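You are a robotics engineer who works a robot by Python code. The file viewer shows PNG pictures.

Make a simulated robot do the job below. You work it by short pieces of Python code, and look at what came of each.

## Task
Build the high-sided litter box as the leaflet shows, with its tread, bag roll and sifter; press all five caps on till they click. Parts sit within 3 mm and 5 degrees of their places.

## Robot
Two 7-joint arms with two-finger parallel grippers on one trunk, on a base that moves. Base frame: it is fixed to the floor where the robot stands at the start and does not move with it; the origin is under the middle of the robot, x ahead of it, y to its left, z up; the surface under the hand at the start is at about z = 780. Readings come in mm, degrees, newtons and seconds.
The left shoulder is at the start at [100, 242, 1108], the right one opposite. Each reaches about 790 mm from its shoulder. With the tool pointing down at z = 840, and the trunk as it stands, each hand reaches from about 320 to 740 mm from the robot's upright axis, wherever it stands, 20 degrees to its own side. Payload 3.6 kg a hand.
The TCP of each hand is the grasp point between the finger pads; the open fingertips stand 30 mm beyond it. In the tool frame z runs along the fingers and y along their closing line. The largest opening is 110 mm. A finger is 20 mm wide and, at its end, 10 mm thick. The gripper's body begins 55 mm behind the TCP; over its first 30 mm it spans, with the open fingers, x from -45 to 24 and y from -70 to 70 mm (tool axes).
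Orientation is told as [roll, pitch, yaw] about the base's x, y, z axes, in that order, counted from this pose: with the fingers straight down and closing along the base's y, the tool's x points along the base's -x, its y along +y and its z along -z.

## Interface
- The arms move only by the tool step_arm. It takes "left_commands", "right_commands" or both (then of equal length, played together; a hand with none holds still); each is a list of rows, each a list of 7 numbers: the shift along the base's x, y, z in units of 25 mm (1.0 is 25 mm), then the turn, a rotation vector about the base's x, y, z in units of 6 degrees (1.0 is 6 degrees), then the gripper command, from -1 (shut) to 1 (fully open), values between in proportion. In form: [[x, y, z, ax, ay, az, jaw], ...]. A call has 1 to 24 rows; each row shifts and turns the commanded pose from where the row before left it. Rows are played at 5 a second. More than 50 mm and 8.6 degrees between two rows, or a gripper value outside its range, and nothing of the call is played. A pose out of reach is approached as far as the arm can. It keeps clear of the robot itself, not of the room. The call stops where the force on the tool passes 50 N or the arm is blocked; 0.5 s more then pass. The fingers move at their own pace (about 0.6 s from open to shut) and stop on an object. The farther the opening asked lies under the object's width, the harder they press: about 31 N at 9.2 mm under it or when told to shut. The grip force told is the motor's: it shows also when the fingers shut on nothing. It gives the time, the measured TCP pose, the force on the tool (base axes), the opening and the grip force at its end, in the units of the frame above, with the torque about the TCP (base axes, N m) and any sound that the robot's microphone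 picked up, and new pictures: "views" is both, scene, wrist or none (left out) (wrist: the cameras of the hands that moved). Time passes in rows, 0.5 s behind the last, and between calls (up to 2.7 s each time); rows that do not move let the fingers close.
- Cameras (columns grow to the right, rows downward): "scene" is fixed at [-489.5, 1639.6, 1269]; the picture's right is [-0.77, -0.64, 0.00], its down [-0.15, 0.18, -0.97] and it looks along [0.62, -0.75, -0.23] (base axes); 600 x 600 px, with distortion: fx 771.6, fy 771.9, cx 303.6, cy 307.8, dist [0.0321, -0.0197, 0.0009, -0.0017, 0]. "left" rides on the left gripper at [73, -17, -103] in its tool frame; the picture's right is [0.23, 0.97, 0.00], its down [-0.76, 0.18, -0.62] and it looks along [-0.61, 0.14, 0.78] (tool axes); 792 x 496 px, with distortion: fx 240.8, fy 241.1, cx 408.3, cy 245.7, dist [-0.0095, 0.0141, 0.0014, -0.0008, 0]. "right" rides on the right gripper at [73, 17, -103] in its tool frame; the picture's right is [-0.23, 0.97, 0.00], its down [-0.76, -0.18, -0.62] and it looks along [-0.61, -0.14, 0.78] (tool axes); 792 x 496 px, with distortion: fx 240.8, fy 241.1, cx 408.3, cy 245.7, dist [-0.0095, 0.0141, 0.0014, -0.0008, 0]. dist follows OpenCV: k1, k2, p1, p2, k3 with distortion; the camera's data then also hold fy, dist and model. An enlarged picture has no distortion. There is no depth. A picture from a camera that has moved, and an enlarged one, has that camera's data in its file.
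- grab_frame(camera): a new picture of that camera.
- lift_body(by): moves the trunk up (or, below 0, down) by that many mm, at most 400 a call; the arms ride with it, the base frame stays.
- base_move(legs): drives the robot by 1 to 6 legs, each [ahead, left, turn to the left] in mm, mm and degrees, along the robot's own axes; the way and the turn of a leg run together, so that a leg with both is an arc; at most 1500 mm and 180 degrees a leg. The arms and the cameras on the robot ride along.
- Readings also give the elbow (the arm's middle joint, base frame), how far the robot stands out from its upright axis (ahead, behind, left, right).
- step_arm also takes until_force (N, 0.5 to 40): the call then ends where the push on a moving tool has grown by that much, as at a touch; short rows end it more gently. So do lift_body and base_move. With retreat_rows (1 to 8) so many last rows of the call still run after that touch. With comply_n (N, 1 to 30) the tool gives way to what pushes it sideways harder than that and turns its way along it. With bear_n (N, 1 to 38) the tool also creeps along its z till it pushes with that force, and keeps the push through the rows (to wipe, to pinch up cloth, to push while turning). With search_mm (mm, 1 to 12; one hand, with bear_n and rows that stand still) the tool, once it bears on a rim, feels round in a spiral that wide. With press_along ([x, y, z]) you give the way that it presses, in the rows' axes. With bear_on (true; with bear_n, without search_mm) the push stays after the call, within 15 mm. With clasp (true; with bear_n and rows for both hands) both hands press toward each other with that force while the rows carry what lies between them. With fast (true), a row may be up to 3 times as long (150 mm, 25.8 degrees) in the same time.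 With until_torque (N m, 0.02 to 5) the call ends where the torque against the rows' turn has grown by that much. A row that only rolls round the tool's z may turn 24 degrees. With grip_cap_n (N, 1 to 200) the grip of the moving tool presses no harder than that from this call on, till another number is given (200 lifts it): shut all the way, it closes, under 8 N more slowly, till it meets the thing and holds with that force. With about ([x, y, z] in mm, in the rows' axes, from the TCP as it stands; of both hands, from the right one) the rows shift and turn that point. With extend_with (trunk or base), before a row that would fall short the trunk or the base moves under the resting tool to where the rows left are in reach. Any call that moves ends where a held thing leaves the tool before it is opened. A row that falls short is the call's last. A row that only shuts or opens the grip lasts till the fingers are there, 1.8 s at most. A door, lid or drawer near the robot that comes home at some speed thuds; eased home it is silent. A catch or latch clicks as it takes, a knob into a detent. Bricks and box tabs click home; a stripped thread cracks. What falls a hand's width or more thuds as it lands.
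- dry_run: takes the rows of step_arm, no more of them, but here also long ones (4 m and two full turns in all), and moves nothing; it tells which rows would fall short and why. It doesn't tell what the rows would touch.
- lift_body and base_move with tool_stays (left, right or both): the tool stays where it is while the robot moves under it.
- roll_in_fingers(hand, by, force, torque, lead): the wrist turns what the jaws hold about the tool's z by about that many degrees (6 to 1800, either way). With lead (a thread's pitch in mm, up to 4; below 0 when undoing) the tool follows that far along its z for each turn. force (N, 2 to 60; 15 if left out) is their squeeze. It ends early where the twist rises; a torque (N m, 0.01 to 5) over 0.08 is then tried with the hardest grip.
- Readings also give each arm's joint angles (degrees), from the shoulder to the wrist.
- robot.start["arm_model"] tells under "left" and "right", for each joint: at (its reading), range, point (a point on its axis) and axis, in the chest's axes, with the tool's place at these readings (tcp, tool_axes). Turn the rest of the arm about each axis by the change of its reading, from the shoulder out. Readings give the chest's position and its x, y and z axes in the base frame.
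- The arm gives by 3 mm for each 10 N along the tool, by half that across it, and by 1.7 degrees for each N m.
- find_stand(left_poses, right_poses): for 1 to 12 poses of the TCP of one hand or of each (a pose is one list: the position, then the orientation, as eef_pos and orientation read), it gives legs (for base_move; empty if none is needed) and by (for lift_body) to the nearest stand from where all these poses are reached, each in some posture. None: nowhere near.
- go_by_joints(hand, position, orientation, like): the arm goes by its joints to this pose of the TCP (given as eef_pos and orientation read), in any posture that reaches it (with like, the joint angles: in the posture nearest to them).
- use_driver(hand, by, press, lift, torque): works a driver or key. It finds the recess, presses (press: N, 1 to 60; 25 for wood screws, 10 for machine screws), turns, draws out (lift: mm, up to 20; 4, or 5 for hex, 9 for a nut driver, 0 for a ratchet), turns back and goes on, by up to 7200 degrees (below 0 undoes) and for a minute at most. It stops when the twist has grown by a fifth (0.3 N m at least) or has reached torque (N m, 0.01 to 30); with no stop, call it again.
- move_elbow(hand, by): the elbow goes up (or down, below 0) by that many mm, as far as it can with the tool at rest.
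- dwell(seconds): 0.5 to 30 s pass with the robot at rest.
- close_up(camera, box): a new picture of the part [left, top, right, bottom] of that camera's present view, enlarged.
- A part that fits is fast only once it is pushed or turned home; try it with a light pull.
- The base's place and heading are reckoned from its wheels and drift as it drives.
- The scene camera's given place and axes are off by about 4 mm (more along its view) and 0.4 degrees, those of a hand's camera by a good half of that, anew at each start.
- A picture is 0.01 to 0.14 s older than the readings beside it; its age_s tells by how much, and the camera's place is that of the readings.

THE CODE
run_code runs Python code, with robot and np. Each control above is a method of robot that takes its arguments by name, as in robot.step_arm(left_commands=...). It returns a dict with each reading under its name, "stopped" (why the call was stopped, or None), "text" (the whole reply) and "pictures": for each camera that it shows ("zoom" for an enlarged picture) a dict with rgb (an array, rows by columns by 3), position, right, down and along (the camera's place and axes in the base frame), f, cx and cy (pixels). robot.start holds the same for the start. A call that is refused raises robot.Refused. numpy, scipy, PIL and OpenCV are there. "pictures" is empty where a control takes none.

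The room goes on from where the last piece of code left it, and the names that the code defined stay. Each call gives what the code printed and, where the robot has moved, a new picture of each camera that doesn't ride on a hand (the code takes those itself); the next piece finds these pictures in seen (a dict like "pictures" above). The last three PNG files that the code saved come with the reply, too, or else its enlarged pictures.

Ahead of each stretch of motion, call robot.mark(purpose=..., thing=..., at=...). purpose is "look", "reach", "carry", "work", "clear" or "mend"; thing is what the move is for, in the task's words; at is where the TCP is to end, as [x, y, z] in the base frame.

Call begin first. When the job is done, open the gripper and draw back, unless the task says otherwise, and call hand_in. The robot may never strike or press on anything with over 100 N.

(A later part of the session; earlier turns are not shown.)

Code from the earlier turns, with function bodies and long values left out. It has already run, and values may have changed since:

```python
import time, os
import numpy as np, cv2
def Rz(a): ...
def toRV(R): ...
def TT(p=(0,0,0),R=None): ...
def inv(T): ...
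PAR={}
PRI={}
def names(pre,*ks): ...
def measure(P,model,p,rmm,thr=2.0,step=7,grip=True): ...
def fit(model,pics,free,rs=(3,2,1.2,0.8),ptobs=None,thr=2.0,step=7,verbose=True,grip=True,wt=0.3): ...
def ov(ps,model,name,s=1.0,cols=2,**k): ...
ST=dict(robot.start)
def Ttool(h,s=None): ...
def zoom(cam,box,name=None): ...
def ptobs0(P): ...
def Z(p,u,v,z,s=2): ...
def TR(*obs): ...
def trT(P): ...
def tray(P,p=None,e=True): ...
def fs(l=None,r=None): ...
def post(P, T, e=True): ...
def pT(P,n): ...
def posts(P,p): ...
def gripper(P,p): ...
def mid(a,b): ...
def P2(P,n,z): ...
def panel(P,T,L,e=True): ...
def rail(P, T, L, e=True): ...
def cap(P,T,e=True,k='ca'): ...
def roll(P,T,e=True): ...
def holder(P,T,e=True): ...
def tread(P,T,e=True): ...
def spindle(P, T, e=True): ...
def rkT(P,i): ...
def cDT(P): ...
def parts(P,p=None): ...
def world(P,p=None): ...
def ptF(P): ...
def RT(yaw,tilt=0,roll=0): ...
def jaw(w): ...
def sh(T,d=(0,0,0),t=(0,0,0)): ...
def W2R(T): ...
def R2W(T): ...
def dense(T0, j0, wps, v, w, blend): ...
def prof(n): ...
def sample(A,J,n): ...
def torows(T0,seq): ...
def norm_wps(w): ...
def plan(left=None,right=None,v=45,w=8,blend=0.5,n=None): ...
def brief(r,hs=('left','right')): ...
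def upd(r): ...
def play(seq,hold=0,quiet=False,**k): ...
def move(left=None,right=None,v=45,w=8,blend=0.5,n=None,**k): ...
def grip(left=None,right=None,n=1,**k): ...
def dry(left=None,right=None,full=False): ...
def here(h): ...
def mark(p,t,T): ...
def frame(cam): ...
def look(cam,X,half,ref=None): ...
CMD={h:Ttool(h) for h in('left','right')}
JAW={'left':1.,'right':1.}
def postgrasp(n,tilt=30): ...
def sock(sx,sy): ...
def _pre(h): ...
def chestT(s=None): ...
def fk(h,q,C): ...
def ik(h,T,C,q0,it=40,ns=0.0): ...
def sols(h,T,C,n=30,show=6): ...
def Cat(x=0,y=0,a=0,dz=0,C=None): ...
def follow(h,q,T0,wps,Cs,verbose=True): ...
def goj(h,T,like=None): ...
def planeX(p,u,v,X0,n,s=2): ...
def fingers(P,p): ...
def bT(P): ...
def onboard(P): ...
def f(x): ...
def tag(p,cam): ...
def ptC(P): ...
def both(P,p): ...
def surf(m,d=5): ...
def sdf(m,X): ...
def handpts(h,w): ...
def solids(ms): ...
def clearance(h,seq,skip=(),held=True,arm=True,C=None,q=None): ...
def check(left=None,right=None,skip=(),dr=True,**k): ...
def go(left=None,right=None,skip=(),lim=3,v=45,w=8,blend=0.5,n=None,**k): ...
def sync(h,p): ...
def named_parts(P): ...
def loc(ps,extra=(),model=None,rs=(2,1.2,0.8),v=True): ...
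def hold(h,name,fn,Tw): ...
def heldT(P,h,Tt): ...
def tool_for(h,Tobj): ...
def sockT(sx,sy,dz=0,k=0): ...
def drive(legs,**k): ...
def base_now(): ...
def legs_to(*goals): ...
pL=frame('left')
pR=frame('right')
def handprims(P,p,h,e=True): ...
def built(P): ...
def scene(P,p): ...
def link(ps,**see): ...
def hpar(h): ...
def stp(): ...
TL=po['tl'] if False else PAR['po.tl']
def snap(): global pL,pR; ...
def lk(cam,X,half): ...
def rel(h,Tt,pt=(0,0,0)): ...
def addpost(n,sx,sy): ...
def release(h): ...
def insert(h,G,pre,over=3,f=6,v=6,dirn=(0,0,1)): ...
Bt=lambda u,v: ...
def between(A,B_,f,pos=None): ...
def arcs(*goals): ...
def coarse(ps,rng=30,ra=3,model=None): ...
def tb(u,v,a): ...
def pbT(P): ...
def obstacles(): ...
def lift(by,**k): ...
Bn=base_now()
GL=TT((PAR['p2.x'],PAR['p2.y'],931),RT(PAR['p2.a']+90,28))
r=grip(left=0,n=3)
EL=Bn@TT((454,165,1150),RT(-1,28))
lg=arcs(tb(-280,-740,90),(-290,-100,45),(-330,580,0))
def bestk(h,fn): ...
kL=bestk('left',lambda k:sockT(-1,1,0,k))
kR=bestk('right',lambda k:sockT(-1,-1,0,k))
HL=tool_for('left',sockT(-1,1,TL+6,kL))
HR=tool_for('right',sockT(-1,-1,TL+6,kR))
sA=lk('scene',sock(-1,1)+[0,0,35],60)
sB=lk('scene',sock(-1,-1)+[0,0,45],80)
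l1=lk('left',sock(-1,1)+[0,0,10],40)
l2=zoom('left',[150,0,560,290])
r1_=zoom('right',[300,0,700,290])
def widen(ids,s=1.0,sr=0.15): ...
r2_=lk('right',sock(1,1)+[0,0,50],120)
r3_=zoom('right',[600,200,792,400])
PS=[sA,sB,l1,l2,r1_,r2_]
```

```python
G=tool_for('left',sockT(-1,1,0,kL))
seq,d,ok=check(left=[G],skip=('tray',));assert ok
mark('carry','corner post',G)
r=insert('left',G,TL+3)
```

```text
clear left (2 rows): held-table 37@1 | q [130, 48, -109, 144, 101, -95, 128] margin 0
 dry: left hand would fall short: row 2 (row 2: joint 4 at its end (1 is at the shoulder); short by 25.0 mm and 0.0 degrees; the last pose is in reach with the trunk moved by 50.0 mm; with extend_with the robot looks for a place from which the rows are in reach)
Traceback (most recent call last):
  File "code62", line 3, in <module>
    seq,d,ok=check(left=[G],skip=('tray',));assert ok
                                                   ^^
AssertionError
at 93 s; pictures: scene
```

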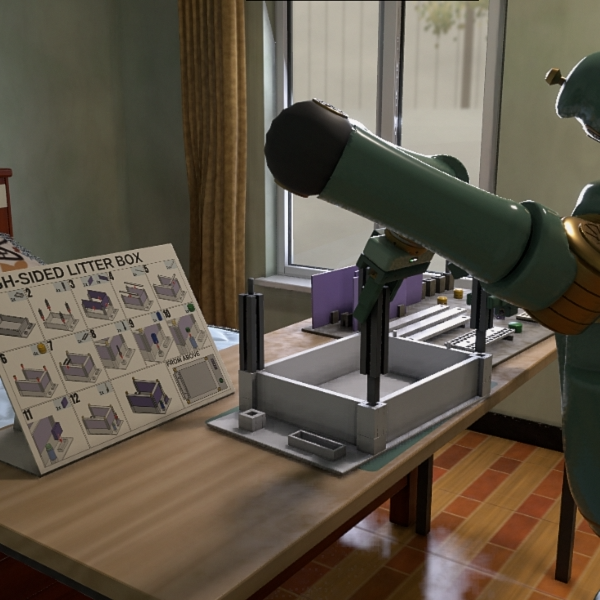

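```python
drive([[-60,0,0]],tool_stays='both')
snap();widen([pL['pid'],pR['pid']])
sA=lk('scene',sock(-1,1)+[0,0,35],60);sB=lk('scene',sock(-1,-1)+[0,0,45],80);l1=lk('left',sock(-1,1)+[0,0,10],40);l2=zoom('left',[150,0,560,290]);r1_=zoom('right',[300,0,700,290]);link([l2,r1_],left=pL,right=pR);r2_=lk('right',sock(1,1)+[0,0,50],120)
coarse([pL],9,1.2)
PS=[sA,sB,l1,l2,r1_,r2_]
loc(PS,stp(),scene,rs=(3,2),v=False)
loc(PS,stp()+hpar('left')+hpar('right'),scene,rs=(1.2,0.8,0.5))
rel('left',sockT(-1,1,0,kL),(0,0,-TL));rel('right',sockT(-1,-1,0,kR),(0,0,-TL))
ov([l1,sA,sB],scene,'a.png',0.8,cols=3)
```

```text
t 95.2 stop None
 L pos [81.9, 736.9, 1016.9] ori [0.2, -28.4, -0.2] F [-0.1, 0.1, 0.0] M [0.03, -0.01, 0.01] open 29.7 grip 30.9 elbow [-88, 1010, 1224]
 R pos [92.4, 390.2, 961.3] ori [-1.4, 89.4, -90.4] F [-0.2, 0.4, -0.2] M [0.0, 0.02, -0.02] open 29.4 grip 30.6 elbow [-153, 60, 1006]
 base [-387.9, 563.5, -0.1] stands out [539.0, 315.0, 517.0, 580.0]
 coarse [10.11 -3.    0.    0.  ] median 8.02
 coarse [10.52 -2.    1.    0.  ] median 9.33
  k29.x 0.40(0.68), k29.y -0.59(0.77), k29.z 0.58(0.41), k29.rx -0.00(0.06), k29.ry -0.07(0.05), k29.rz -0.02(0.10), k30.x 0.38(0.34), k30.y 0.09(0.77), k30.z 0.59(0.77), k30.rx -0.03(0.10), k30.ry -0.04(0.06), k30.rz -0.01(0.04), st5.x 34.35(0.74), st5.y 25.16(1.25), st5.a -2.16(0.11), hleft.x 0.78(0.21), hleft.y 0.13(0.11), hleft.z 2.03(0.26), hleft.rx -0.24(0.12), hleft.ry -0.10(0.12), hleft.rz -0.94(0.22), hright.x -0.65(0.16), hright.y -0.05(0.15), hright.z -2.67(0.63), hright.rx 0.02(0.29), hright.ry 0.42(0.38), hright.rz -0.01(0.14)
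  med|res| mm: ['0.08/746/765', '0.10/1381/1417', '0.11/678/735', '0.21/808/887', '0.15/512/668', '0.16/218/463']
left point off [0.45 2.03 3.29] rot [ 0.57 -0.01 -0.28]
right point off [-1.85  2.22  5.77] rot [ 0.06 -0.18  0.05]
at 95 s; pictures: scene, a.png
```

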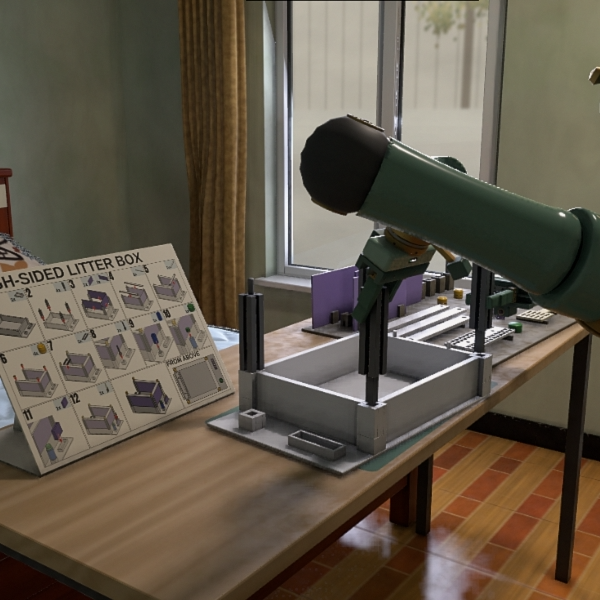

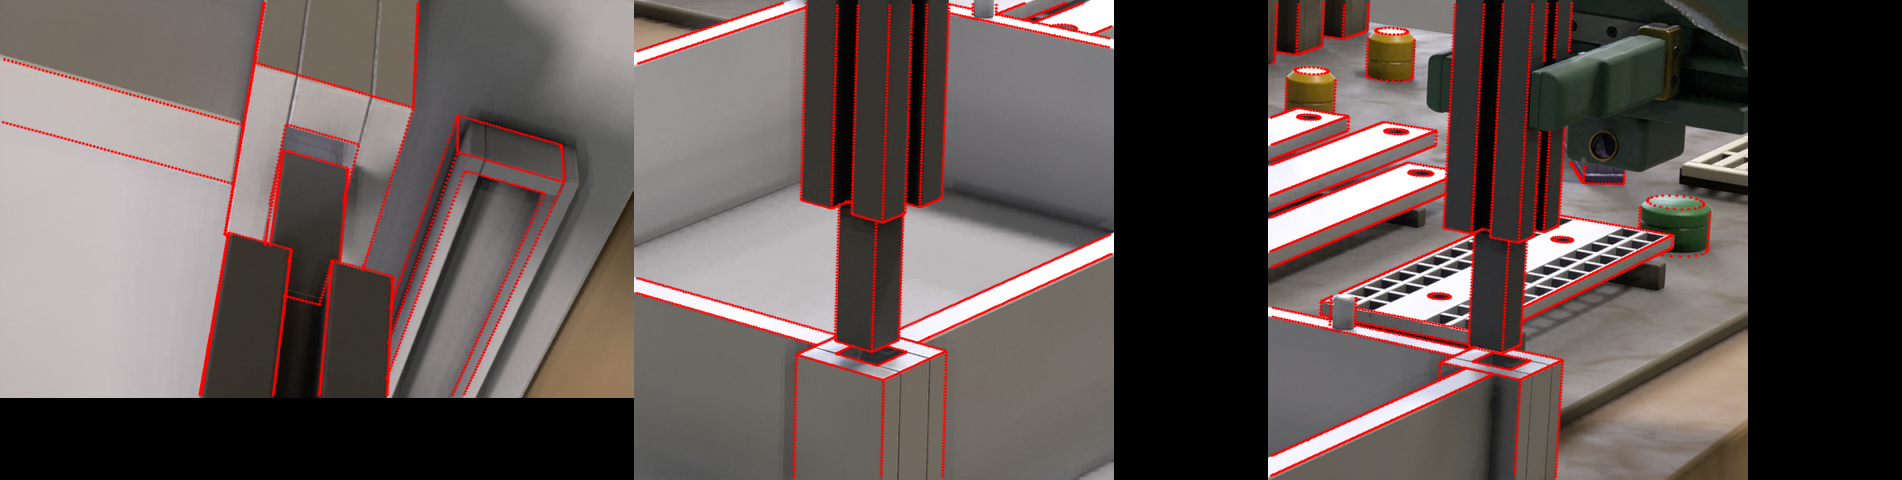

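```python
G=tool_for('left',sockT(-1,1,0,kL))
seq,d,ok=check(left=[G],skip=('tray',));assert ok
r=insert('left',G,TL+3)
assert abs(here('left')[2,3]-G[2,3])<3
release('left');addpost('S3',-1,1)
L_=here('left');E=TT((170,690,1110),RT(-75,15))
mark('clear','corner post',E)
grip(left=56,n=1,quiet=True)
go(left=[(sh(L_,(-15,0,100)),56),(E,40)],lim=4)
snap();widen([pL['pid'],pR['pid']])
sB=lk('scene',sock(-1,-1)+[0,0,45],80);l1=lk('left',sock(-1,-1)+[0,0,25],50);l2=lk('left',sock(-1,-1)+[60,0,60],150);r1_=zoom('right',[300,0,700,290]);link([r1_],left=pL,right=pR)
loc([sB,l1,l2,pL,r1_],hpar('right'),scene,rs=(2.5,1.5,0.8,0.5))
rel('right',sockT(-1,-1,0,kR),(0,0,-TL))
ov([l1,l2],scene,'a.png',1.0)
```

```text
clear left (2 rows): held-table 37@1 | q [126, 47, -107, 133, 100, -93, 117] margin 11
  (left off its aim by 4.8 mm 0.0 deg; aim reset)
t 98.4 stop stopped in row 11 (left hand): the force on the tool changed by as much as was asked; the commanded pose now lies on the row's line, as far along as the tool got
 L pos [81.1, 738.0, 970.4] ori [0.3, -27.9, 0.1] F [-0.3, 1.1, 2.8] M [0.0, -0.03, 0.02] open 29.7 grip 31.3 elbow [-73, 1012, 1202]
  left joints allow a turn about the tool's z of: [290.0, -50.0] | stopped in row 11 (left hand): the force on the tool changed by as much as was asked; the commanded pose now lies on the row's line, as far along as the tool got
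 left to go [-0.9  0.6  1.7]
 clear left (13 rows): finger-S3 13@0, body-S3 23@0 | q [120, 34, -78, 93, 148, -117, 30] margin 11
t 102.9 stop None
 L pos [133.1, 683.9, 1108.0] ori [-0.1, -14.7, -73.0] F [-0.1, -1.3, 0.0] M [0.01, 0.05, 0.03] open 40.0 grip 0.1 elbow [-37, 960, 1211]
  left joints allow a turn about the tool's z of: [240.0, -170.0]
  k31.x -0.59(0.25), k31.y 0.44(0.26), k31.z -0.77(0.28), k31.rx -0.13(0.05), k31.ry 0.07(0.05), k31.rz 0.02(0.03), k32.x -0.64(0.24), k32.y 1.91(0.22), k32.z -1.05(0.51), k32.rx 0.20(0.05), k32.ry 0.03(0.07), k32.rz -0.02(0.06), hright.x -0.67(0.17), hright.y 0.17(0.11), hright.z -3.96(0.49), hright.rx -0.30(0.29), hright.ry -0.24(0.24), hright.rz -0.24(0.09)
  med|res| mm: ['0.09/1359/1395', '0.12/336/375', '0.25/543/605', '0.64/506/553', '0.20/481/603']
right point off [2.08 4.38 4.77] rot [ 0.33 -0.77 -0.03]
at 103 s; pictures: scene, a.png
```

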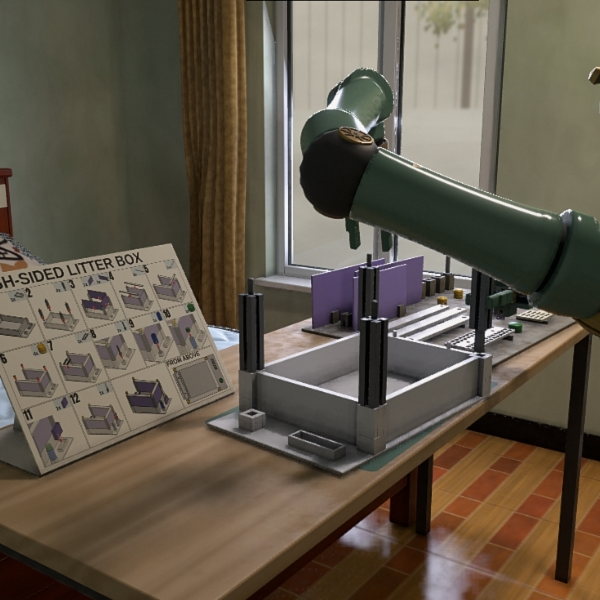

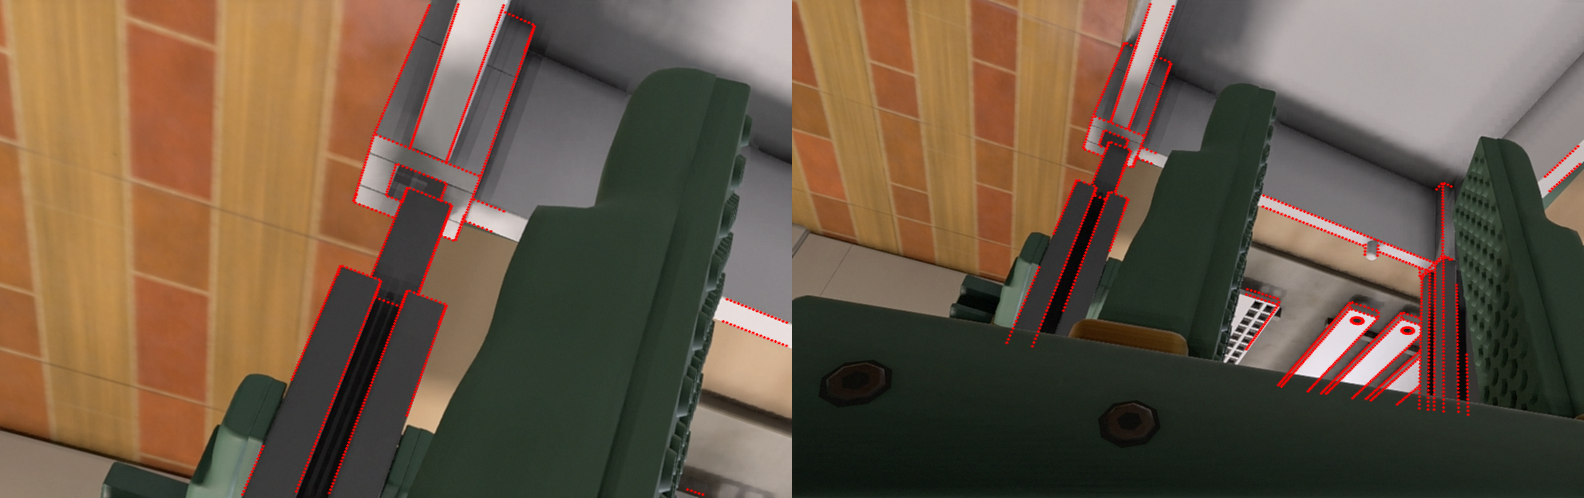

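```python
widen([pR['pid']],3,0.5)
fit(scene,[sB,l1,l2,pL],names(pL['pid'])+names(pR['pid']),rs=(1.5,0.8,0.5));sync('right',pR)
rel('right',sockT(-1,-1,0,kR),(0,0,-TL));print(kR)
r2_=lk('right',sock(1,1)+[0,0,50],120)
ov([r1_,r2_],scene,'a.png',1.0)
```

```text
k31.x -0.72(0.23), k31.y 0.65(0.24), k31.z -0.69(0.26), k31.rx -0.10(0.04), k31.ry 0.08(0.04), k31.rz 0.00(0.03), k32.x -0.84(0.18), k32.y 2.04(0.20), k32.z -1.52(0.26), k32.rx -0.02(0.31), k32.ry 0.19(0.22), k32.rz 0.00(0.09)
  med|res| mm: ['0.09/1694/1740', '0.14/467/489', '0.23/691/770', '0.62/624/678']
right point off [2.28 4.52 4.61] rot [ 0.31 -0.61 -0.25]
3
at 103 s; pictures: a.png
```

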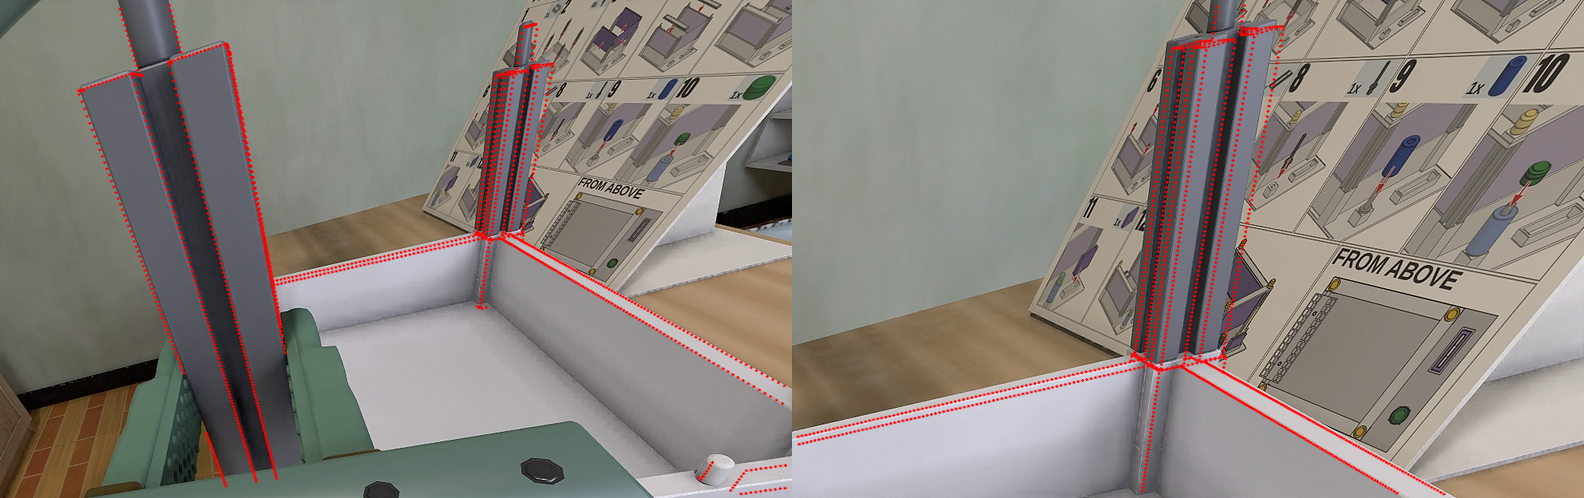

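```python
fit(scene,[r2_],names(pR['pid'],'rx','ry'),rs=(6,4,2),verbose=True)
loc([sB,l1,l2,pL,r1_,r2_],hpar('right')+stp(),scene,rs=(2,1.2,0.8,0.5))
rel('right',sockT(-1,-1,0,kR),(0,0,-TL))
ov([r1_,r2_],scene,'a.png',1.0)
```

```text
k32.rx -0.37(0.01), k32.ry -0.31(0.01)
  med|res| mm: ['0.18/600/601']
  k31.x 0.09(0.92), k31.y -0.04(0.95), k31.z -0.87(0.39), k31.rx -0.06(0.06), k31.ry 0.08(0.05), k31.rz 0.01(0.13), k32.x -1.07(0.24), k32.y 1.23(1.15), k32.z -2.55(1.05), k32.rx -0.26(0.15), k32.ry -0.22(0.04), k32.rz 0.02(0.04), hright.x -0.62(0.17), hright.y 0.03(0.10), hright.z -2.61(0.41), hright.rx -0.02(0.27), hright.ry 0.44(0.24), hright.rz -0.10(0.08), st5.x 35.42(0.98), st5.y 24.37(1.62), st5.a -2.14(0.14)
  med|res| mm: ['0.09/1378/1416', '0.15/370/387', '0.24/544/610', '0.64/506/552', '0.17/569/588', '0.12/424/467']
right point off [2.12 4.43 4.53] rot [ 0.15 -0.34 -0.19]
at 103 s; pictures: a.png
```

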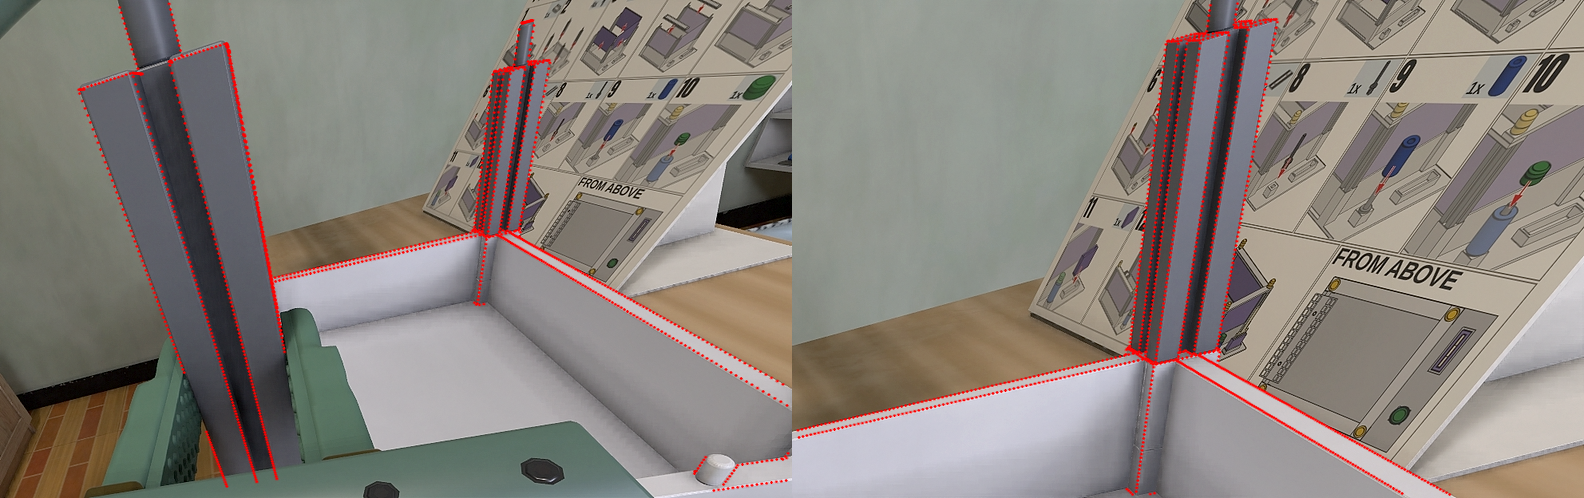

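```python
G=tool_for('right',sockT(-1,-1,0,kR))
mark('carry','corner post',G)
seq,d,ok=check(right=[G],skip=('tray',));assert ok
move(right=[sh(G,(0,0,TL+3.5))],quiet=True) if False else None
def insert(h,G,pre,over=3,f=6,v=6,dirn=(0,0,1),settle=2):
    d=np.array(dirn,float);A=W2R(sh(G,d*pre));Bq=W2R(sh(G,-d*over))
    n=int(np.ceil((pre+over)/v));seq=[(sh(A,-d*0.5*i),JAW[h]) for i in range(settle+1)]+[(sh(A,(Bq[:3,3]-A[:3,3])*k/n),JAW[h]) for k in range(1,n+1)]
    r=play({h:seq},until_force=f);print(' left to go',((here(h)[:3,3]-G[:3,3])).round(1));return r
r=insert('right',G,TL+3.5)
```

```text
clear right (2 rows): held-table 36@1 | q [56, 60, -63, 97, -35, 67, -122] margin 44
  (right off its aim by 46.9 mm 0.3 deg; aim reset)
t 104.6 stop stopped in row 6 (right hand): the force on the tool changed by as much as was asked; the commanded pose now lies on the row's line, as far along as the tool got
 R pos [88.4, 392.6, 955.2] ori [-48.3, 89.5, -137.4] F [0.2, -0.5, 0.1] M [-0.09, 0.03, 0.06] open 29.4 grip 31.7 elbow [-155, 55, 1002]
  right joints allow a turn about the tool's z of: [330.0, -70.0] | stopped in row 6 (right hand): the force on the tool changed by as much as was asked; the commanded pose now lies on the row's line, as far along as the tool got
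 left to go [ 0.3  0.7 43.9]
at 105 s; pictures: scene
```

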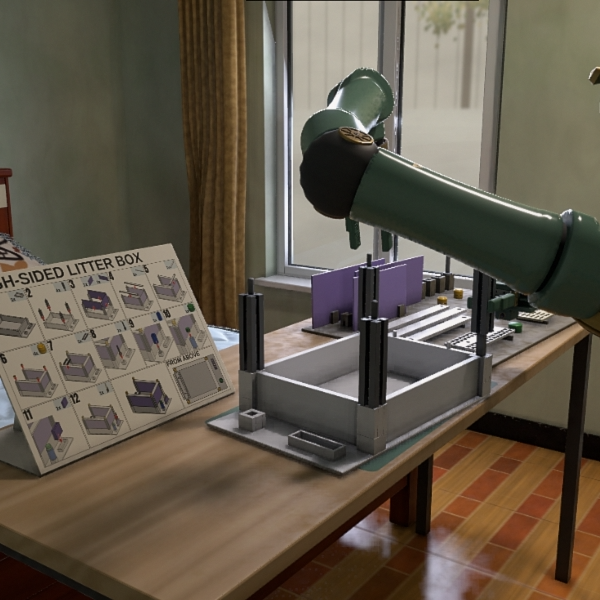

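```python
snap();widen([pL['pid'],pR['pid']],1.5,0.2)
sB=lk('scene',sock(-1,-1)+[0,0,25],50);l1=lk('left',sock(-1,-1)+[0,0,15],30);l2=lk('left',sock(-1,-1)+[60,0,60],150);r1_=zoom('right',[300,0,700,290]);link([r1_],left=pL,right=pR)
cm=CMD['right'].copy()
loc([sB,l1,l2,pL,r1_],hpar('right'),scene,rs=(2,1.2,0.8,0.5))
rel('right',sockT(-1,-1,0,kR),(0,0,-TL))
ov([l1,sB],scene,'a.png',1.3)
```

```text
k33.x 0.11(0.26), k33.y -0.35(0.27), k33.z -1.14(0.29), k33.rx -0.08(0.05), k33.ry 0.09(0.05), k33.rz -0.00(0.04), k34.x 0.69(0.25), k34.y 0.08(0.21), k34.z -1.88(0.37), k34.rx -0.15(0.05), k34.ry -0.26(0.06), k34.rz -0.14(0.06), hright.x -0.41(0.18), hright.y -0.08(0.10), hright.z -2.36(0.38), hright.rx 0.00(0.28), hright.ry 0.37(0.26), hright.rz -0.01(0.09)
  med|res| mm: ['0.08/1253/1272', '0.15/404/414', '0.24/569/628', '0.65/516/555', '0.16/547/659']
right point off [-0.4  -0.74 -0.75] rot [-0.16 -0.17  0.02]
at 105 s; pictures: none, as the robot has not moved
```

```python
G=tool_for('right',sockT(-1,-1,0,kR))
r=insert('right',G,TL+1.2,settle=2)
```

```text
(right off its aim by 3.3 mm 0.2 deg; aim reset)
t 107.9 stop stopped in row 12 (right hand): the force on the tool changed by as much as was asked; the commanded pose now lies on the row's line, as far along as the tool got
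 R pos [87.9, 393.1, 911.1] ori [14.7, 89.7, -74.3] F [0.5, -1.6, -0.1] M [-0.11, -0.04, 0.03] open 29.4 grip 30.8 elbow [-156, 67, 984]
  right joints allow a turn about the tool's z of: [340.0, -60.0] | stopped in row 12 (right hand): the force on the tool changed by as much as was asked; the commanded pose now lies on the row's line, as far along as the tool got
 left to go [-0.3  1.5 -0. ]
at 108 s; pictures: scene
```

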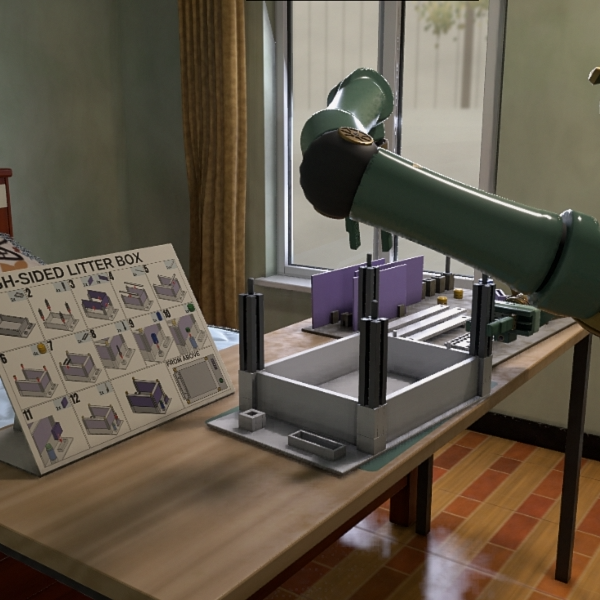

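```python
def emul(Bt,wps):
    M=base_now()@inv(TT((Bt[0],Bt[1],0),Rz(Bt[2])));return [M@T for T in wps]
def pgrasp(n,tilt=0,dy=0,yaw=-90):
    T=P2(PAR,n,PAR['zb']+PAR['pa.H']);return T@TT((0,dy,2),RT(yaw,tilt))
def slotT(k):
    g=lambda s:PAR['tr.'+s]
    return trT(PAR)@{'far':TT((g('B')/2,0,g('H'))),'near':TT((-g('B')/2,0,g('H'))),'end':TT((0,g('A')/2,g('H')),Rz(90))}[k]
def pseq(n,k,tilt,dy=0):
    G=pgrasp(n,tilt,dy);S=slotT(k)@inv(P2(PAR,n,PAR['zb']))@G
    return [sh(G,(0,0,80)),G,sh(G,(0,0,60)),TT((430,330,1150),between(G,S,.3)[:3,:3]),sh(S,(0,0,165)),S,sh(S,(0,0,80))]
for Bt in ((0,0,0),(-5,50,0),(-5,100,0),(-5,60,-10)):
    for tilt in (0,20):
        print(Bt,tilt,end=' ')
        W=pseq('n1','end',tilt)+pseq('n3','far',tilt)+pseq('n2','near',tilt)
        k={'left_commands':torows(CMD['left'],[(W2R(T),0.) for T in emul(Bt,W[:14])])}
        try: print(robot.dry_run(**k)['text'].replace('\n',' | ')[:170])
        except Exception as e: print(e)
        k={'left_commands':torows(CMD['left'],[(W2R(T),0.) for T in emul(Bt,W[14:])])}
        print('     ',robot.dry_run(**k)['text'].replace('\n',' | ')[:170])
```

```text
(0, 0, 0) 0 left hand would fall short: row 4, 5, 6, 7, 8, 11, 12, 13, 14 (row 4: joint 5 at its end (1 is at the shoulder); short by 42.0 mm and 4.0 degrees; another posture of the 
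      left hand would fall short: row 4, 5, 6, 7 (row 4: joint 5 at its end (1 is at the shoulder); short by 59.0 mm and 0.0 degrees; another posture of the arm reaches the las
(0, 0, 0) 20 left hand would fall short: row 5, 6, 11, 12, 13, 14 (row 5: joint 1, 5 at its end (1 is at the shoulder); short by 408.0 mm and 55.0 degrees; another posture of the arm 
      left hand would fall short: row 4, 5, 6, 7 (row 4: joint 5 at its end (1 is at the shoulder); short by 73.0 mm and 0.0 degrees; another posture of the arm reaches the las
(-5, 50, 0) 0 left hand would fall short: row 4, 5, 6, 7, 8, 11, 12, 13, 14 (row 4: joint 5 at its end (1 is at the shoulder); short by 43.0 mm and 4.0 degrees; another posture of the 
      left hand would fall short: row 4, 5, 6, 7 (row 4: joint 5 at its end (1 is at the shoulder); short by 55.0 mm and 0.0 degrees; another posture of the arm reaches the las
(-5, 50, 0) 20 left hand would fall short: row 5, 6, 11, 12, 13, 14 (row 5: joint 1, 5 at its end (1 is at the shoulder); short by 358.0 mm and 49.0 degrees; another posture of the arm 
      left hand would fall short: row 4, 5, 6, 7 (row 4: joint 5 at its end (1 is at the shoulder); short by 48.0 mm and 0.0 degrees; another posture of the arm reaches the las
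(-5, 100, 0) 0 left hand would fall short: row 4, 5, 6, 7, 8, 11, 12, 13, 14 (row 4: joint 5 at its end (1 is at the shoulder); short by 42.0 mm and 4.0 degrees; another posture of the 
      left hand would fall short: row 4, 5, 6, 7 (row 4: joint 5 at its end (1 is at the shoulder); short by 50.0 mm and 0.0 degrees; another posture of the arm reaches the las
(-5, 100, 0) 20 left hand would fall short: row 5, 6, 11, 12, 13, 14 (row 5: joint 1, 5 at its end (1 is at the shoulder); short by 319.0 mm and 43.0 degrees; another posture of the arm 
      left hand would fall short: row 4, 5, 6, 7 (row 4: joint 5 at its end (1 is at the shoulder); short by 24.0 mm and 1.0 degrees; another posture of the arm reaches the las
(-5, 60, -10) 0 left hand would fall short: row 4, 5, 6, 7, 8, 11, 12, 13, 14 (row 4: joint 1, 5 at its end (1 is at the shoulder); short by 57.0 mm and 5.0 degrees; another posture of t
      left hand would fall short: row 4, 5, 6, 7 (row 4: joint 1, 5 at its end (1 is at the shoulder); short by 74.0 mm and 0.0 degrees; another posture of the arm reaches the 
(-5, 60, -10) 20 left hand would fall short: row 4, 5, 6, 7, 8, 11, 12, 13, 14 (row 4: joint 1, 5 at its end (1 is at the shoulder); short by 12.0 mm and 1.0 degrees; another posture of t
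      left hand would fall short: row 4, 5, 6, 7 (row 4: joint 5 at its end (1 is at the shoulder); short by 68.0 mm and 0.0 degrees; another posture of the arm reaches the las
at 108 s; pictures: scene
```

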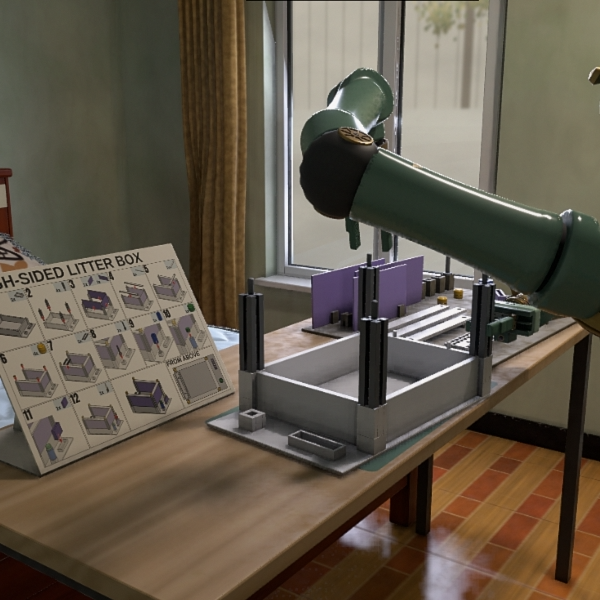

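```python
SEED={'A':[[110,30,-85,95,125,-110,0],[130,50,-90,120,130,-110,60],[100,0,-90,70,100,-105,0],[80,60,-50,90,150,-110,0]],'B':[[110,30,-100,92,-114,99,0],[145,60,-105,125,-100,120,0],[100,0,-100,70,-120,95,0],[140,80,-90,90,-110,120,0]]}
def bestq(h,T,C,fam):
    best=(-99,None,None)
    for s in SEED[fam]:
        for q7 in(-100,100):
            q,e,m,Pp=ik(h,T,C,s[:6]+[q7],50,ns=25)
            if e<1 and (q[5]<0)==(fam=='A') and q[0]>30:
                mm=min(np.delete(m,3).min(),144-q[3],q[3]-25)
                if mm>best[0]:best=(mm,q,Pp[3])
    return best
def evalp(h,Bt,fam,poses,dz=0,C=None):
    C=Cat(*Bt,dz=dz) if C is None else C;out=[]
    for n,T in poses:
        m,q,el=bestq(h,T,C,fam);out.append('%s %s'%(n,'--' if q is None else '%d(q7 %d,ez %d)'%(m,q[6],el[2])))
    print(h,Bt,fam,' | '.join(out))
def keys(yaw,tilt):
    out=[]
    for n,k in(('n1','end'),('n3','far'),('n2','near')):
        G=pgrasp(n,tilt,0,yaw);S=slotT(k)@inv(P2(PAR,n,PAR['zb']))@G
        if k=='end' and yaw>0: S=slotT(k)@TT(R=Rz(180))@inv(P2(PAR,n,PAR['zb']))@G
        out+=[(n,G),(k+'H',sh(S,(0,0,160))),(k,S)]
    return out
t0=time.time()
for Bt in((-5,0,0),(-5,60,0)):
    for fam,yaw,tilt in(('B',90,0),('B',90,15),('B',90,-15),('A',-90,0),('A',-90,-20)):
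        print(yaw,tilt,end=' ');evalp('left',Bt,fam,keys(yaw,tilt))
print(time.time()-t0)
```

```text
90 0 left (-5, 0, 0) B n1 43(q7 -54,ez 1150) | endH -- | end 31(q7 108,ez 1203) | n3 34(q7 -75,ez 1137) | farH -- | far 44(q7 -127,ez 1160) | n2 26(q7 -61,ez 1141) | nearH 1(q7 -170,ez 1232) | near 2(q7 -154,ez 1132)
90 15 left (-5, 0, 0) B n1 36(q7 -56,ez 1170) | endH 22(q7 92,ez 1260) | end 29(q7 108,ez 1169) | n3 27(q7 -79,ez 1143) | farH -- | far 33(q7 -109,ez 1223) | n2 15(q7 -69,ez 1143) | nearH 3(q7 -168,ez 1194) | near 0(q7 -152,ez 1091)
90 -15 left (-5, 0, 0) B n1 50(q7 -54,ez 1118) | endH -- | end -- | n3 39(q7 -75,ez 1118) | farH -- | far 35(q7 -136,ez 1180) | n2 35(q7 -58,ez 1120) | nearH 0(q7 172,ez 1228) | near 4(q7 -159,ez 1189)
-90 0 left (-5, 0, 0) A n1 39(q7 11,ez 1103) | endH 5(q7 18,ez 1215) | end 29(q7 3,ez 1140) | n3 34(q7 -5,ez 1085) | farH -- | far 26(q7 -51,ez 1152) | n2 26(q7 7,ez 1088) | nearH -- | near 3(q7 -64,ez 1107)
-90 -20 left (-5, 0, 0) A n1 30(q7 19,ez 1143) | endH -- | end 22(q7 8,ez 1173) | n3 23(q7 0,ez 1108) | farH -- | far 31(q7 -43,ez 1194) | n2 13(q7 13,ez 1109) | nearH 4(q7 -51,ez 1183) | near 1(q7 -53,ez 1042)
90 0 left (-5, 60, 0) B n1 37(q7 -51,ez 1151) | endH 16(q7 100,ez 1284) | end 26(q7 120,ez 1208) | n3 25(q7 -74,ez 1132) | farH -- | far 33(q7 -112,ez 1182) | n2 14(q7 -64,ez 1129) | nearH 2(q7 -169,ez 1200) | near 0(q7 -154,ez 1085)
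90 15 left (-5, 60, 0) B n1 27(q7 -56,ez 1165) | endH 18(q7 107,ez 1246) | end 22(q7 121,ez 1164) | n3 12(q7 -83,ez 1128) | farH -- | far 24(q7 -99,ez 1225) | n2 0(q7 -82,ez 1111) | nearH 3(q7 -168,ez 1181) | near --
90 -15 left (-5, 60, 0) B n1 46(q7 -49,ez 1122) | endH -- | end 26(q7 118,ez 1245) | n3 33(q7 -71,ez 1118) | farH -- | far 42(q7 -124,ez 1148) | n2 24(q7 -57,ez 1118) | nearH 0(q7 -171,ez 1234) | near 2(q7 -155,ez 1123)
-90 0 left (-5, 60, 0) A n1 38(q7 14,ez 1101) | endH 0(q7 13,ez 1258) | end 27(q7 11,ez 1161) | n3 25(q7 -3,ez 1084) | farH -- | far 26(q7 -47,ez 1195) | n2 14(q7 5,ez 1089) | nearH -- | near 1(q7 -45,ez 1073)
-90 -20 left (-5, 60, 0) A n1 26(q7 22,ez 1133) | endH -- | end 19(q7 16,ez 1204) | n3 5(q7 -2,ez 1099) | farH -- | far 22(q7 -23,ez 1155) | n2 -- | nearH -- | near --
26.92250418663025
at 108 s; pictures: none, as the robot has not moved
```

```python
release('right');addpost('S4',-1,-1)
R_=here('right');Bn=base_now()
W1=sh(R_,t=(0,0,-62));ER=Bn@TT((480,-230,1000),RT(-90,0))
mark('clear','corner post',ER)
grip(right=56,n=1,quiet=True)
go(right=[(W1,56),between(W1,ER,0.4,W1[:3,3]+[0,-25,60]),(ER,24)],lim=5)
print(ST['right_joint angles'])
lift(150)
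CH=inv(base_now())@R2W(chestT())
snap();sA=lk('scene',sock(-1,1)+[0,0,80],100);sB=lk('scene',sock(-1,-1)+[0,0,80],100);sC=lk('scene',sock(1,1)+[0,0,80],100);sD=lk('scene',sock(1,-1)+[0,0,80],100)
ov([sA,sB,sC,sD],scene,'a.png',0.8,cols=4)
```

```text
clear right (14 rows): finger-S4 13@0, finger-tray 38@0 | q [117, 51, -91, 111, -118, 118, -69] margin 33
t 112.1 stop None
 R pos [92.1, 332.1, 1002.8] ori [-0.1, 0.1, -90.0] F [-0.7, -0.8, 0.0] M [0.03, 0.02, 0.02] open 24.2 grip 0.0 elbow [-72, 96, 1147]
  right joints allow a turn about the tool's z of: [270.0, -100.0]
[114.1, 51.3, -87.2, 110.6, -121.2, 121.5, -71.2]
t 114.4 stop None
 L pos [134.7, 684.1, 1259.1] ori [-0.3, -15.1, -73.1] F [1.0, -1.2, -1.0] M [-0.02, -0.03, 0.01] open 40.0 grip 0.1 elbow [-69, 932, 1348]
 R pos [92.2, 331.2, 1150.2] ori [-0.1, 0.2, -89.9] F [-0.4, 0.3, -0.4] M [0.01, 0.03, -0.03] open 24.2 grip 0.2 elbow [-107, 117, 1319]
 chest [  33.   -0. 1256.] pitch -5.3 [-372.0, 392.0] [580.0, 315.0, 438.0, 514.0]
at 114 s; pictures: scene, a.png
```

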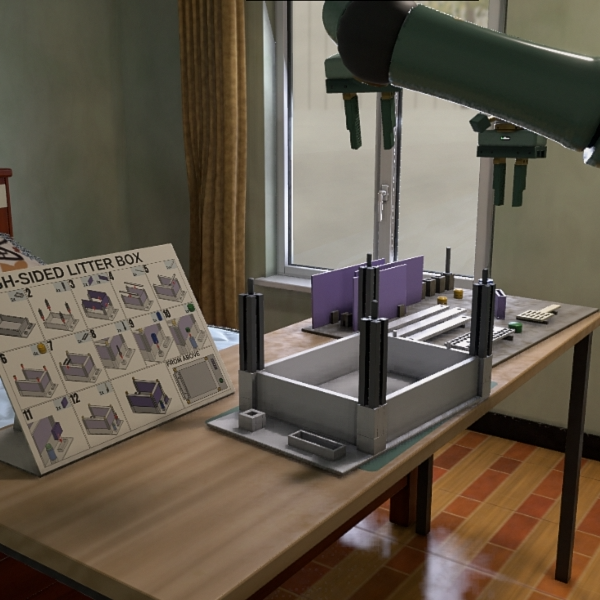

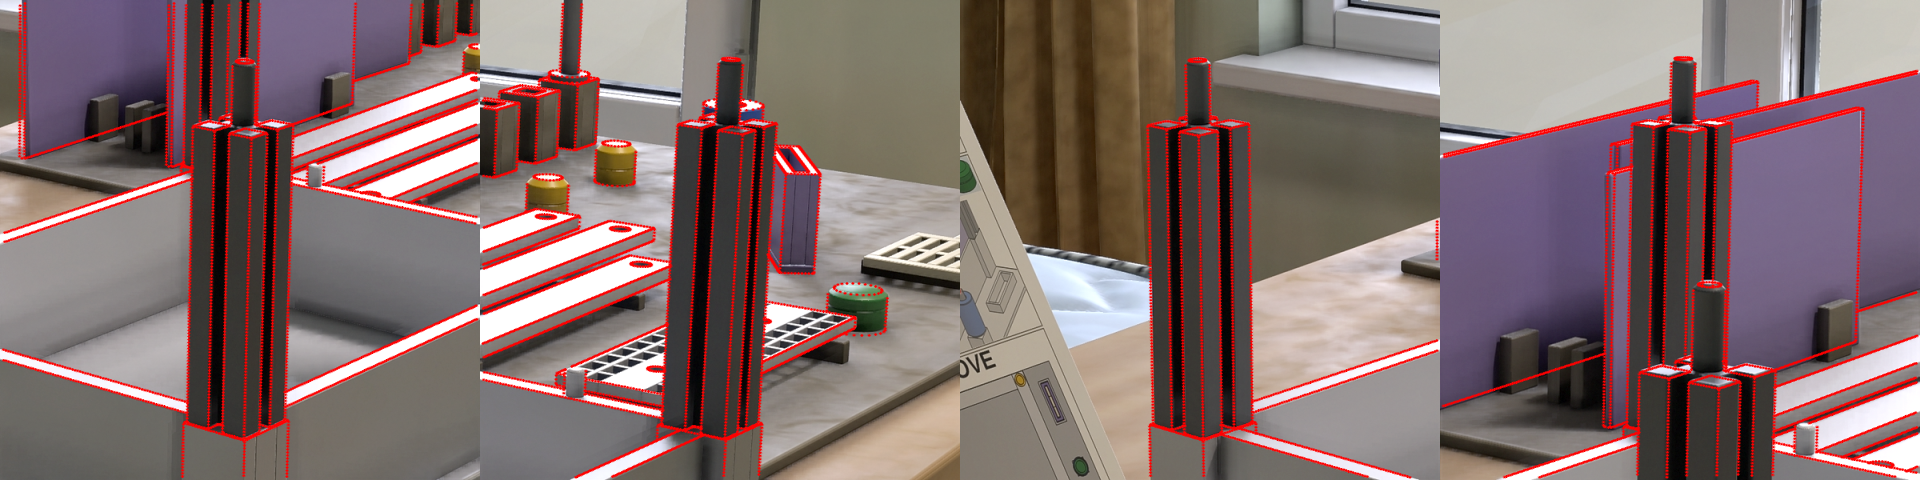

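```python
widen([pL['pid'],pR['pid']])
u1=lk('left',sock(-1,1)+[0,0,100],70);u2=lk('left',sock(1,-1)+[0,0,80],110);u3=lk('left',sock(1,1)+[0,0,80],110);u4=lk('left',sock(-1,-1)+[0,0,80],110);u5=lk('right',sock(1,-1)+[0,0,80],110)
SS=sum([names(k) for k in('S1','S2','S3','S4')],[])
loc([sA,sB,sC,sD,u1,u2,u3,u4,pL,pR],SS+names('tr','x','y','a'),scene,rs=(2,1.2,0.8))
ov([pL,pR],scene,'a.png',1.0)
def Cat(x=0,y=0,a=0,dz=0): return TT((x,y,dz),Rz(a))@CH
def keys(yaw,tilt,dy):
    out=[]
    for n,k in(('n1','end'),('n3','far'),('n2','near')):
        G=pgrasp(n,tilt,dy if n!='n1' else 0,yaw);S=slotT(k)@inv(P2(PAR,n,PAR['zb']))@G
        out+=[(n,G),(k+'H',sh(S,(0,0,160))),(k,S)]
    return out
for Bt in((5,0,0),(5,-60,0),(5,0,-10),(5,50,-10)):
    for fam,yaw,tilt,dy in(('A',-90,0,40),('A',-90,20,20)):
        print(tilt,end=' ');evalp('left',Bt,fam,keys(yaw,tilt,dy))
```

```text
k35.x -0.86(0.29), k35.y -1.24(0.29), k35.z -1.19(0.19), k35.rx 0.04(0.04), k35.ry 0.07(0.03), k35.rz -0.02(0.02), k36.x -0.55(0.42), k36.y 0.24(0.44), k36.z -0.47(0.71), k36.rx -0.05(0.08), k36.ry 0.03(0.08), k36.rz 0.02(0.05), S1.x 0.05(0.24), S1.y -0.05(0.31), S1.z 0.32(0.17), S1.rx 0.18(0.20), S1.ry 0.07(0.15), S1.rz 0.89(0.34), S2.x -0.21(0.21), S2.y -0.34(0.15), S2.z 0.43(0.14), S2.rx -0.04(0.09), S2.ry -0.14(0.13), S2.rz -0.79(0.30), S3.x 0.32(0.26), S3.y 0.05(0.33), S3.z 0.25(0.20), S3.rx 0.58(0.26), S3.ry 0.35(0.19), S3.rz 0.16(0.38), S4.x 0.20(0.14), S4.y -0.11(0.25), S4.z 0.29(0.13), S4.rx 0.01(0.15), S4.ry -0.05(0.08), S4.rz 0.35(0.27), tr.x 245.17(0.08), tr.y 577.72(0.11), tr.a -0.97(0.03)
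  med|res| mm: ['0.09/1373/1458', '0.10/1611/1634', '0.12/560/575', '0.11/1246/1379', '0.24/134/188', '0.17/879/932', '0.31/492/517', '0.21/547/581', '1.02/648/701', '0.60/644/751']
0 left (5, 0, 0) A n1 40(q7 -7,ez 1147) | endH 30(q7 7,ez 1285) | end 37(q7 -11,ez 1255) | n3 -13(q7 -46,ez 1178) | farH 27(q7 -49,ez 1265) | far 46(q7 -70,ez 1238) | n2 14(q7 -19,ez 1152) | nearH 12(q7 -76,ez 1317) | near 19(q7 -95,ez 1343)
20 left (5, 0, 0) A n1 47(q7 -22,ez 1124) | endH 34(q7 -1,ez 1247) | end 36(q7 -25,ez 1235) | n3 -3(q7 -51,ez 1156) | farH 5(q7 -50,ez 1268) | far 26(q7 -75,ez 1209) | n2 21(q7 -29,ez 1129) | nearH 0(q7 -85,ez 1353) | near 20(q7 -91,ez 1250)
0 left (5, -60, 0) A n1 48(q7 -11,ez 1150) | endH 0(q7 -12,ez 1281) | end 1(q7 -26,ez 1208) | n3 1(q7 -43,ez 1162) | farH 31(q7 -63,ez 1269) | far 38(q7 -83,ez 1233) | n2 26(q7 -18,ez 1147) | nearH 18(q7 -85,ez 1315) | near 23(q7 -100,ez 1295)
20 left (5, -60, 0) A n1 49(q7 -27,ez 1128) | endH 17(q7 -16,ez 1259) | end 15(q7 -42,ez 1236) | n3 0(q7 -54,ez 1151) | farH 5(q7 -60,ez 1274) | far 17(q7 -80,ez 1179) | n2 29(q7 -30,ez 1125) | nearH -- | near 25(q7 -93,ez 1216)
0 left (5, 0, -10) A n1 56(q7 0,ez 1156) | endH 29(q7 1,ez 1289) | end 33(q7 -13,ez 1240) | n3 28(q7 -22,ez 1151) | farH 25(q7 -61,ez 1308) | far 42(q7 -76,ez 1272) | n2 37(q7 -6,ez 1148) | nearH 1(q7 -64,ez 1244) | near 10(q7 -117,ez 1398)
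20 left (5, 0, -10) A n1 57(q7 -14,ez 1088) | endH 25(q7 -3,ez 1238) | end 21(q7 -23,ez 1189) | n3 29(q7 -35,ez 1129) | farH 3(q7 -56,ez 1281) | far 22(q7 -82,ez 1235) | n2 42(q7 -19,ez 1126) | nearH 0(q7 -90,ez 1353) | near 9(q7 -106,ez 1299)
0 left (5, 50, -10) A n1 48(q7 3,ez 1152) | endH 24(q7 9,ez 1303) | end 28(q7 -6,ez 1275) | n3 23(q7 -20,ez 1150) | farH 24(q7 -55,ez 1325) | far 41(q7 -65,ez 1273) | n2 28(q7 -6,ez 1147) | nearH -- | near 8(q7 -117,ez 1434)
20 left (5, 50, -10) A n1 57(q7 -12,ez 1133) | endH 18(q7 3,ez 1237) | end 17(q7 -20,ez 1236) | n3 26(q7 -32,ez 1128) | farH 5(q7 -52,ez 1287) | far 25(q7 -75,ez 1243) | n2 35(q7 -17,ez 1125) | nearH -- | near 7(q7 -112,ez 1355)
at 114 s; pictures: a.png
```

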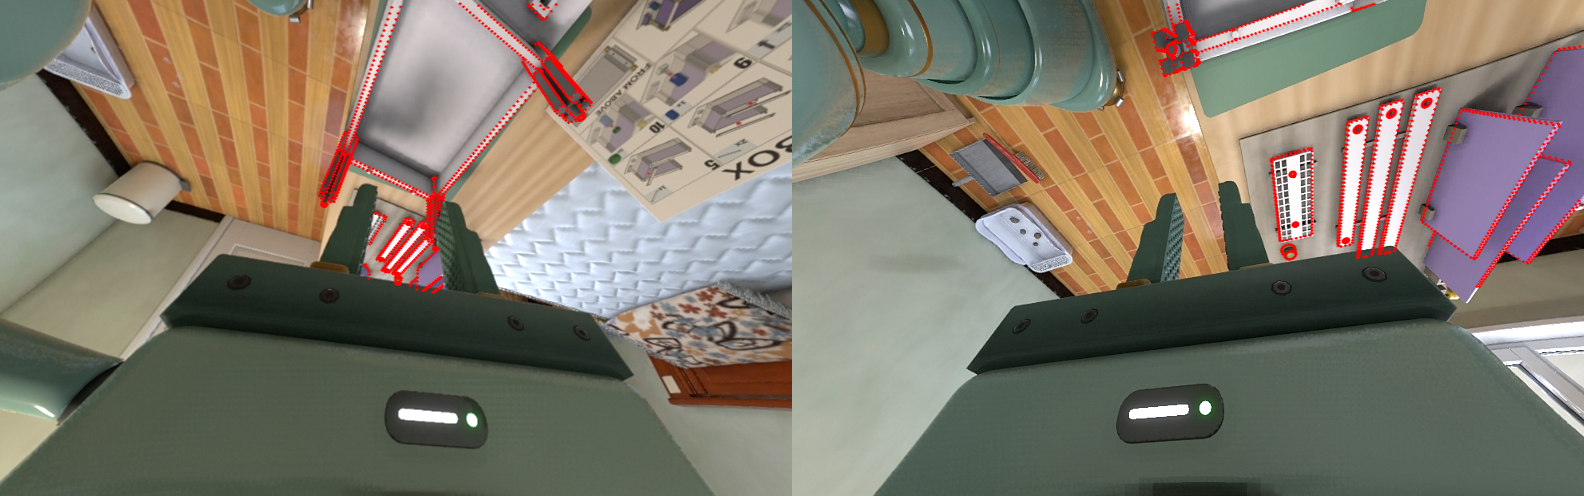

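```python
def drs(h,Bt,W):
    k={h+'_commands':torows(CMD[h],[(W2R(T),0.) for T in emul(Bt,W)])}
    t=robot.dry_run(**k)['text'].replace('\n',' | ');return t.replace('(1 is at the shoulder)','')[:130]
def pseq(n,k,dy=0,tilt=0):
    G=pgrasp(n,tilt,dy);S=slotT(k)@inv(P2(PAR,n,PAR['zb']))@G
    return [sh(G,(0,0,70)),G,sh(G,(0,0,50)),TT((430,330,1160),between(G,S,.3)[:3,:3]),sh(S,(0,0,163)),S,sh(S,(0,0,75))]
for Bt in ((-15,-20,-8),(-15,-20,-12),(-15,-50,-10),(-15,-70,-8),(-15,10,-12)):
    W=pseq('n1','end')+pseq('n2','near',70)+pseq('n3','far',30)
    print(Bt,drs('left',Bt,W))
```

```text
Traceback (most recent call last):
  File "code74", line 10, in <module>
    print(Bt,drs('left',Bt,W))
             ~~~^^^^^^^^^^^^^
  File "code74", line 4, in drs
    t=robot.dry_run(**k)['text'].replace('\n',' | ');return t.replace('(1 is at the shoulder)','')[:130]
      ~~~~~~~~~~~~~^^^^^
Refused: row 15 goes too far
at 114 s; pictures: scene
```

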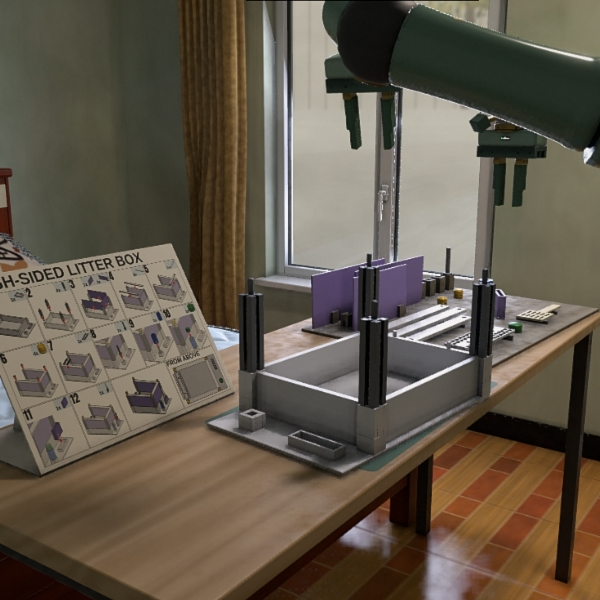

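```python
for Bt in ((-15,-20,-8),(-15,-20,-12),(-15,-50,-10),(-15,-70,-8),(-15,10,-12)):
    print(Bt)
    for W in (pseq('n1','end'),pseq('n2','near',70),pseq('n3','far',30)): print('    ',drs('left',Bt,W))
```

```text
(-15, -20, -8)
     every row is in reach
     every row is in reach
     every row is in reach
(-15, -20, -12)
     every row is in reach
     every row is in reach
     every row is in reach
(-15, -50, -10)
     every row is in reach
     every row is in reach
     every row is in reach
(-15, -70, -8)
     left hand would fall short: row 5, 6 (row 5: the arm is stretched; short by 12.0 mm and 2.0 degrees; another posture of the arm re
     every row is in reach
     every row is in reach
(-15, 10, -12)
     every row is in reach
     every row is in reach
     every row is in reach
at 114 s; pictures: scene
```

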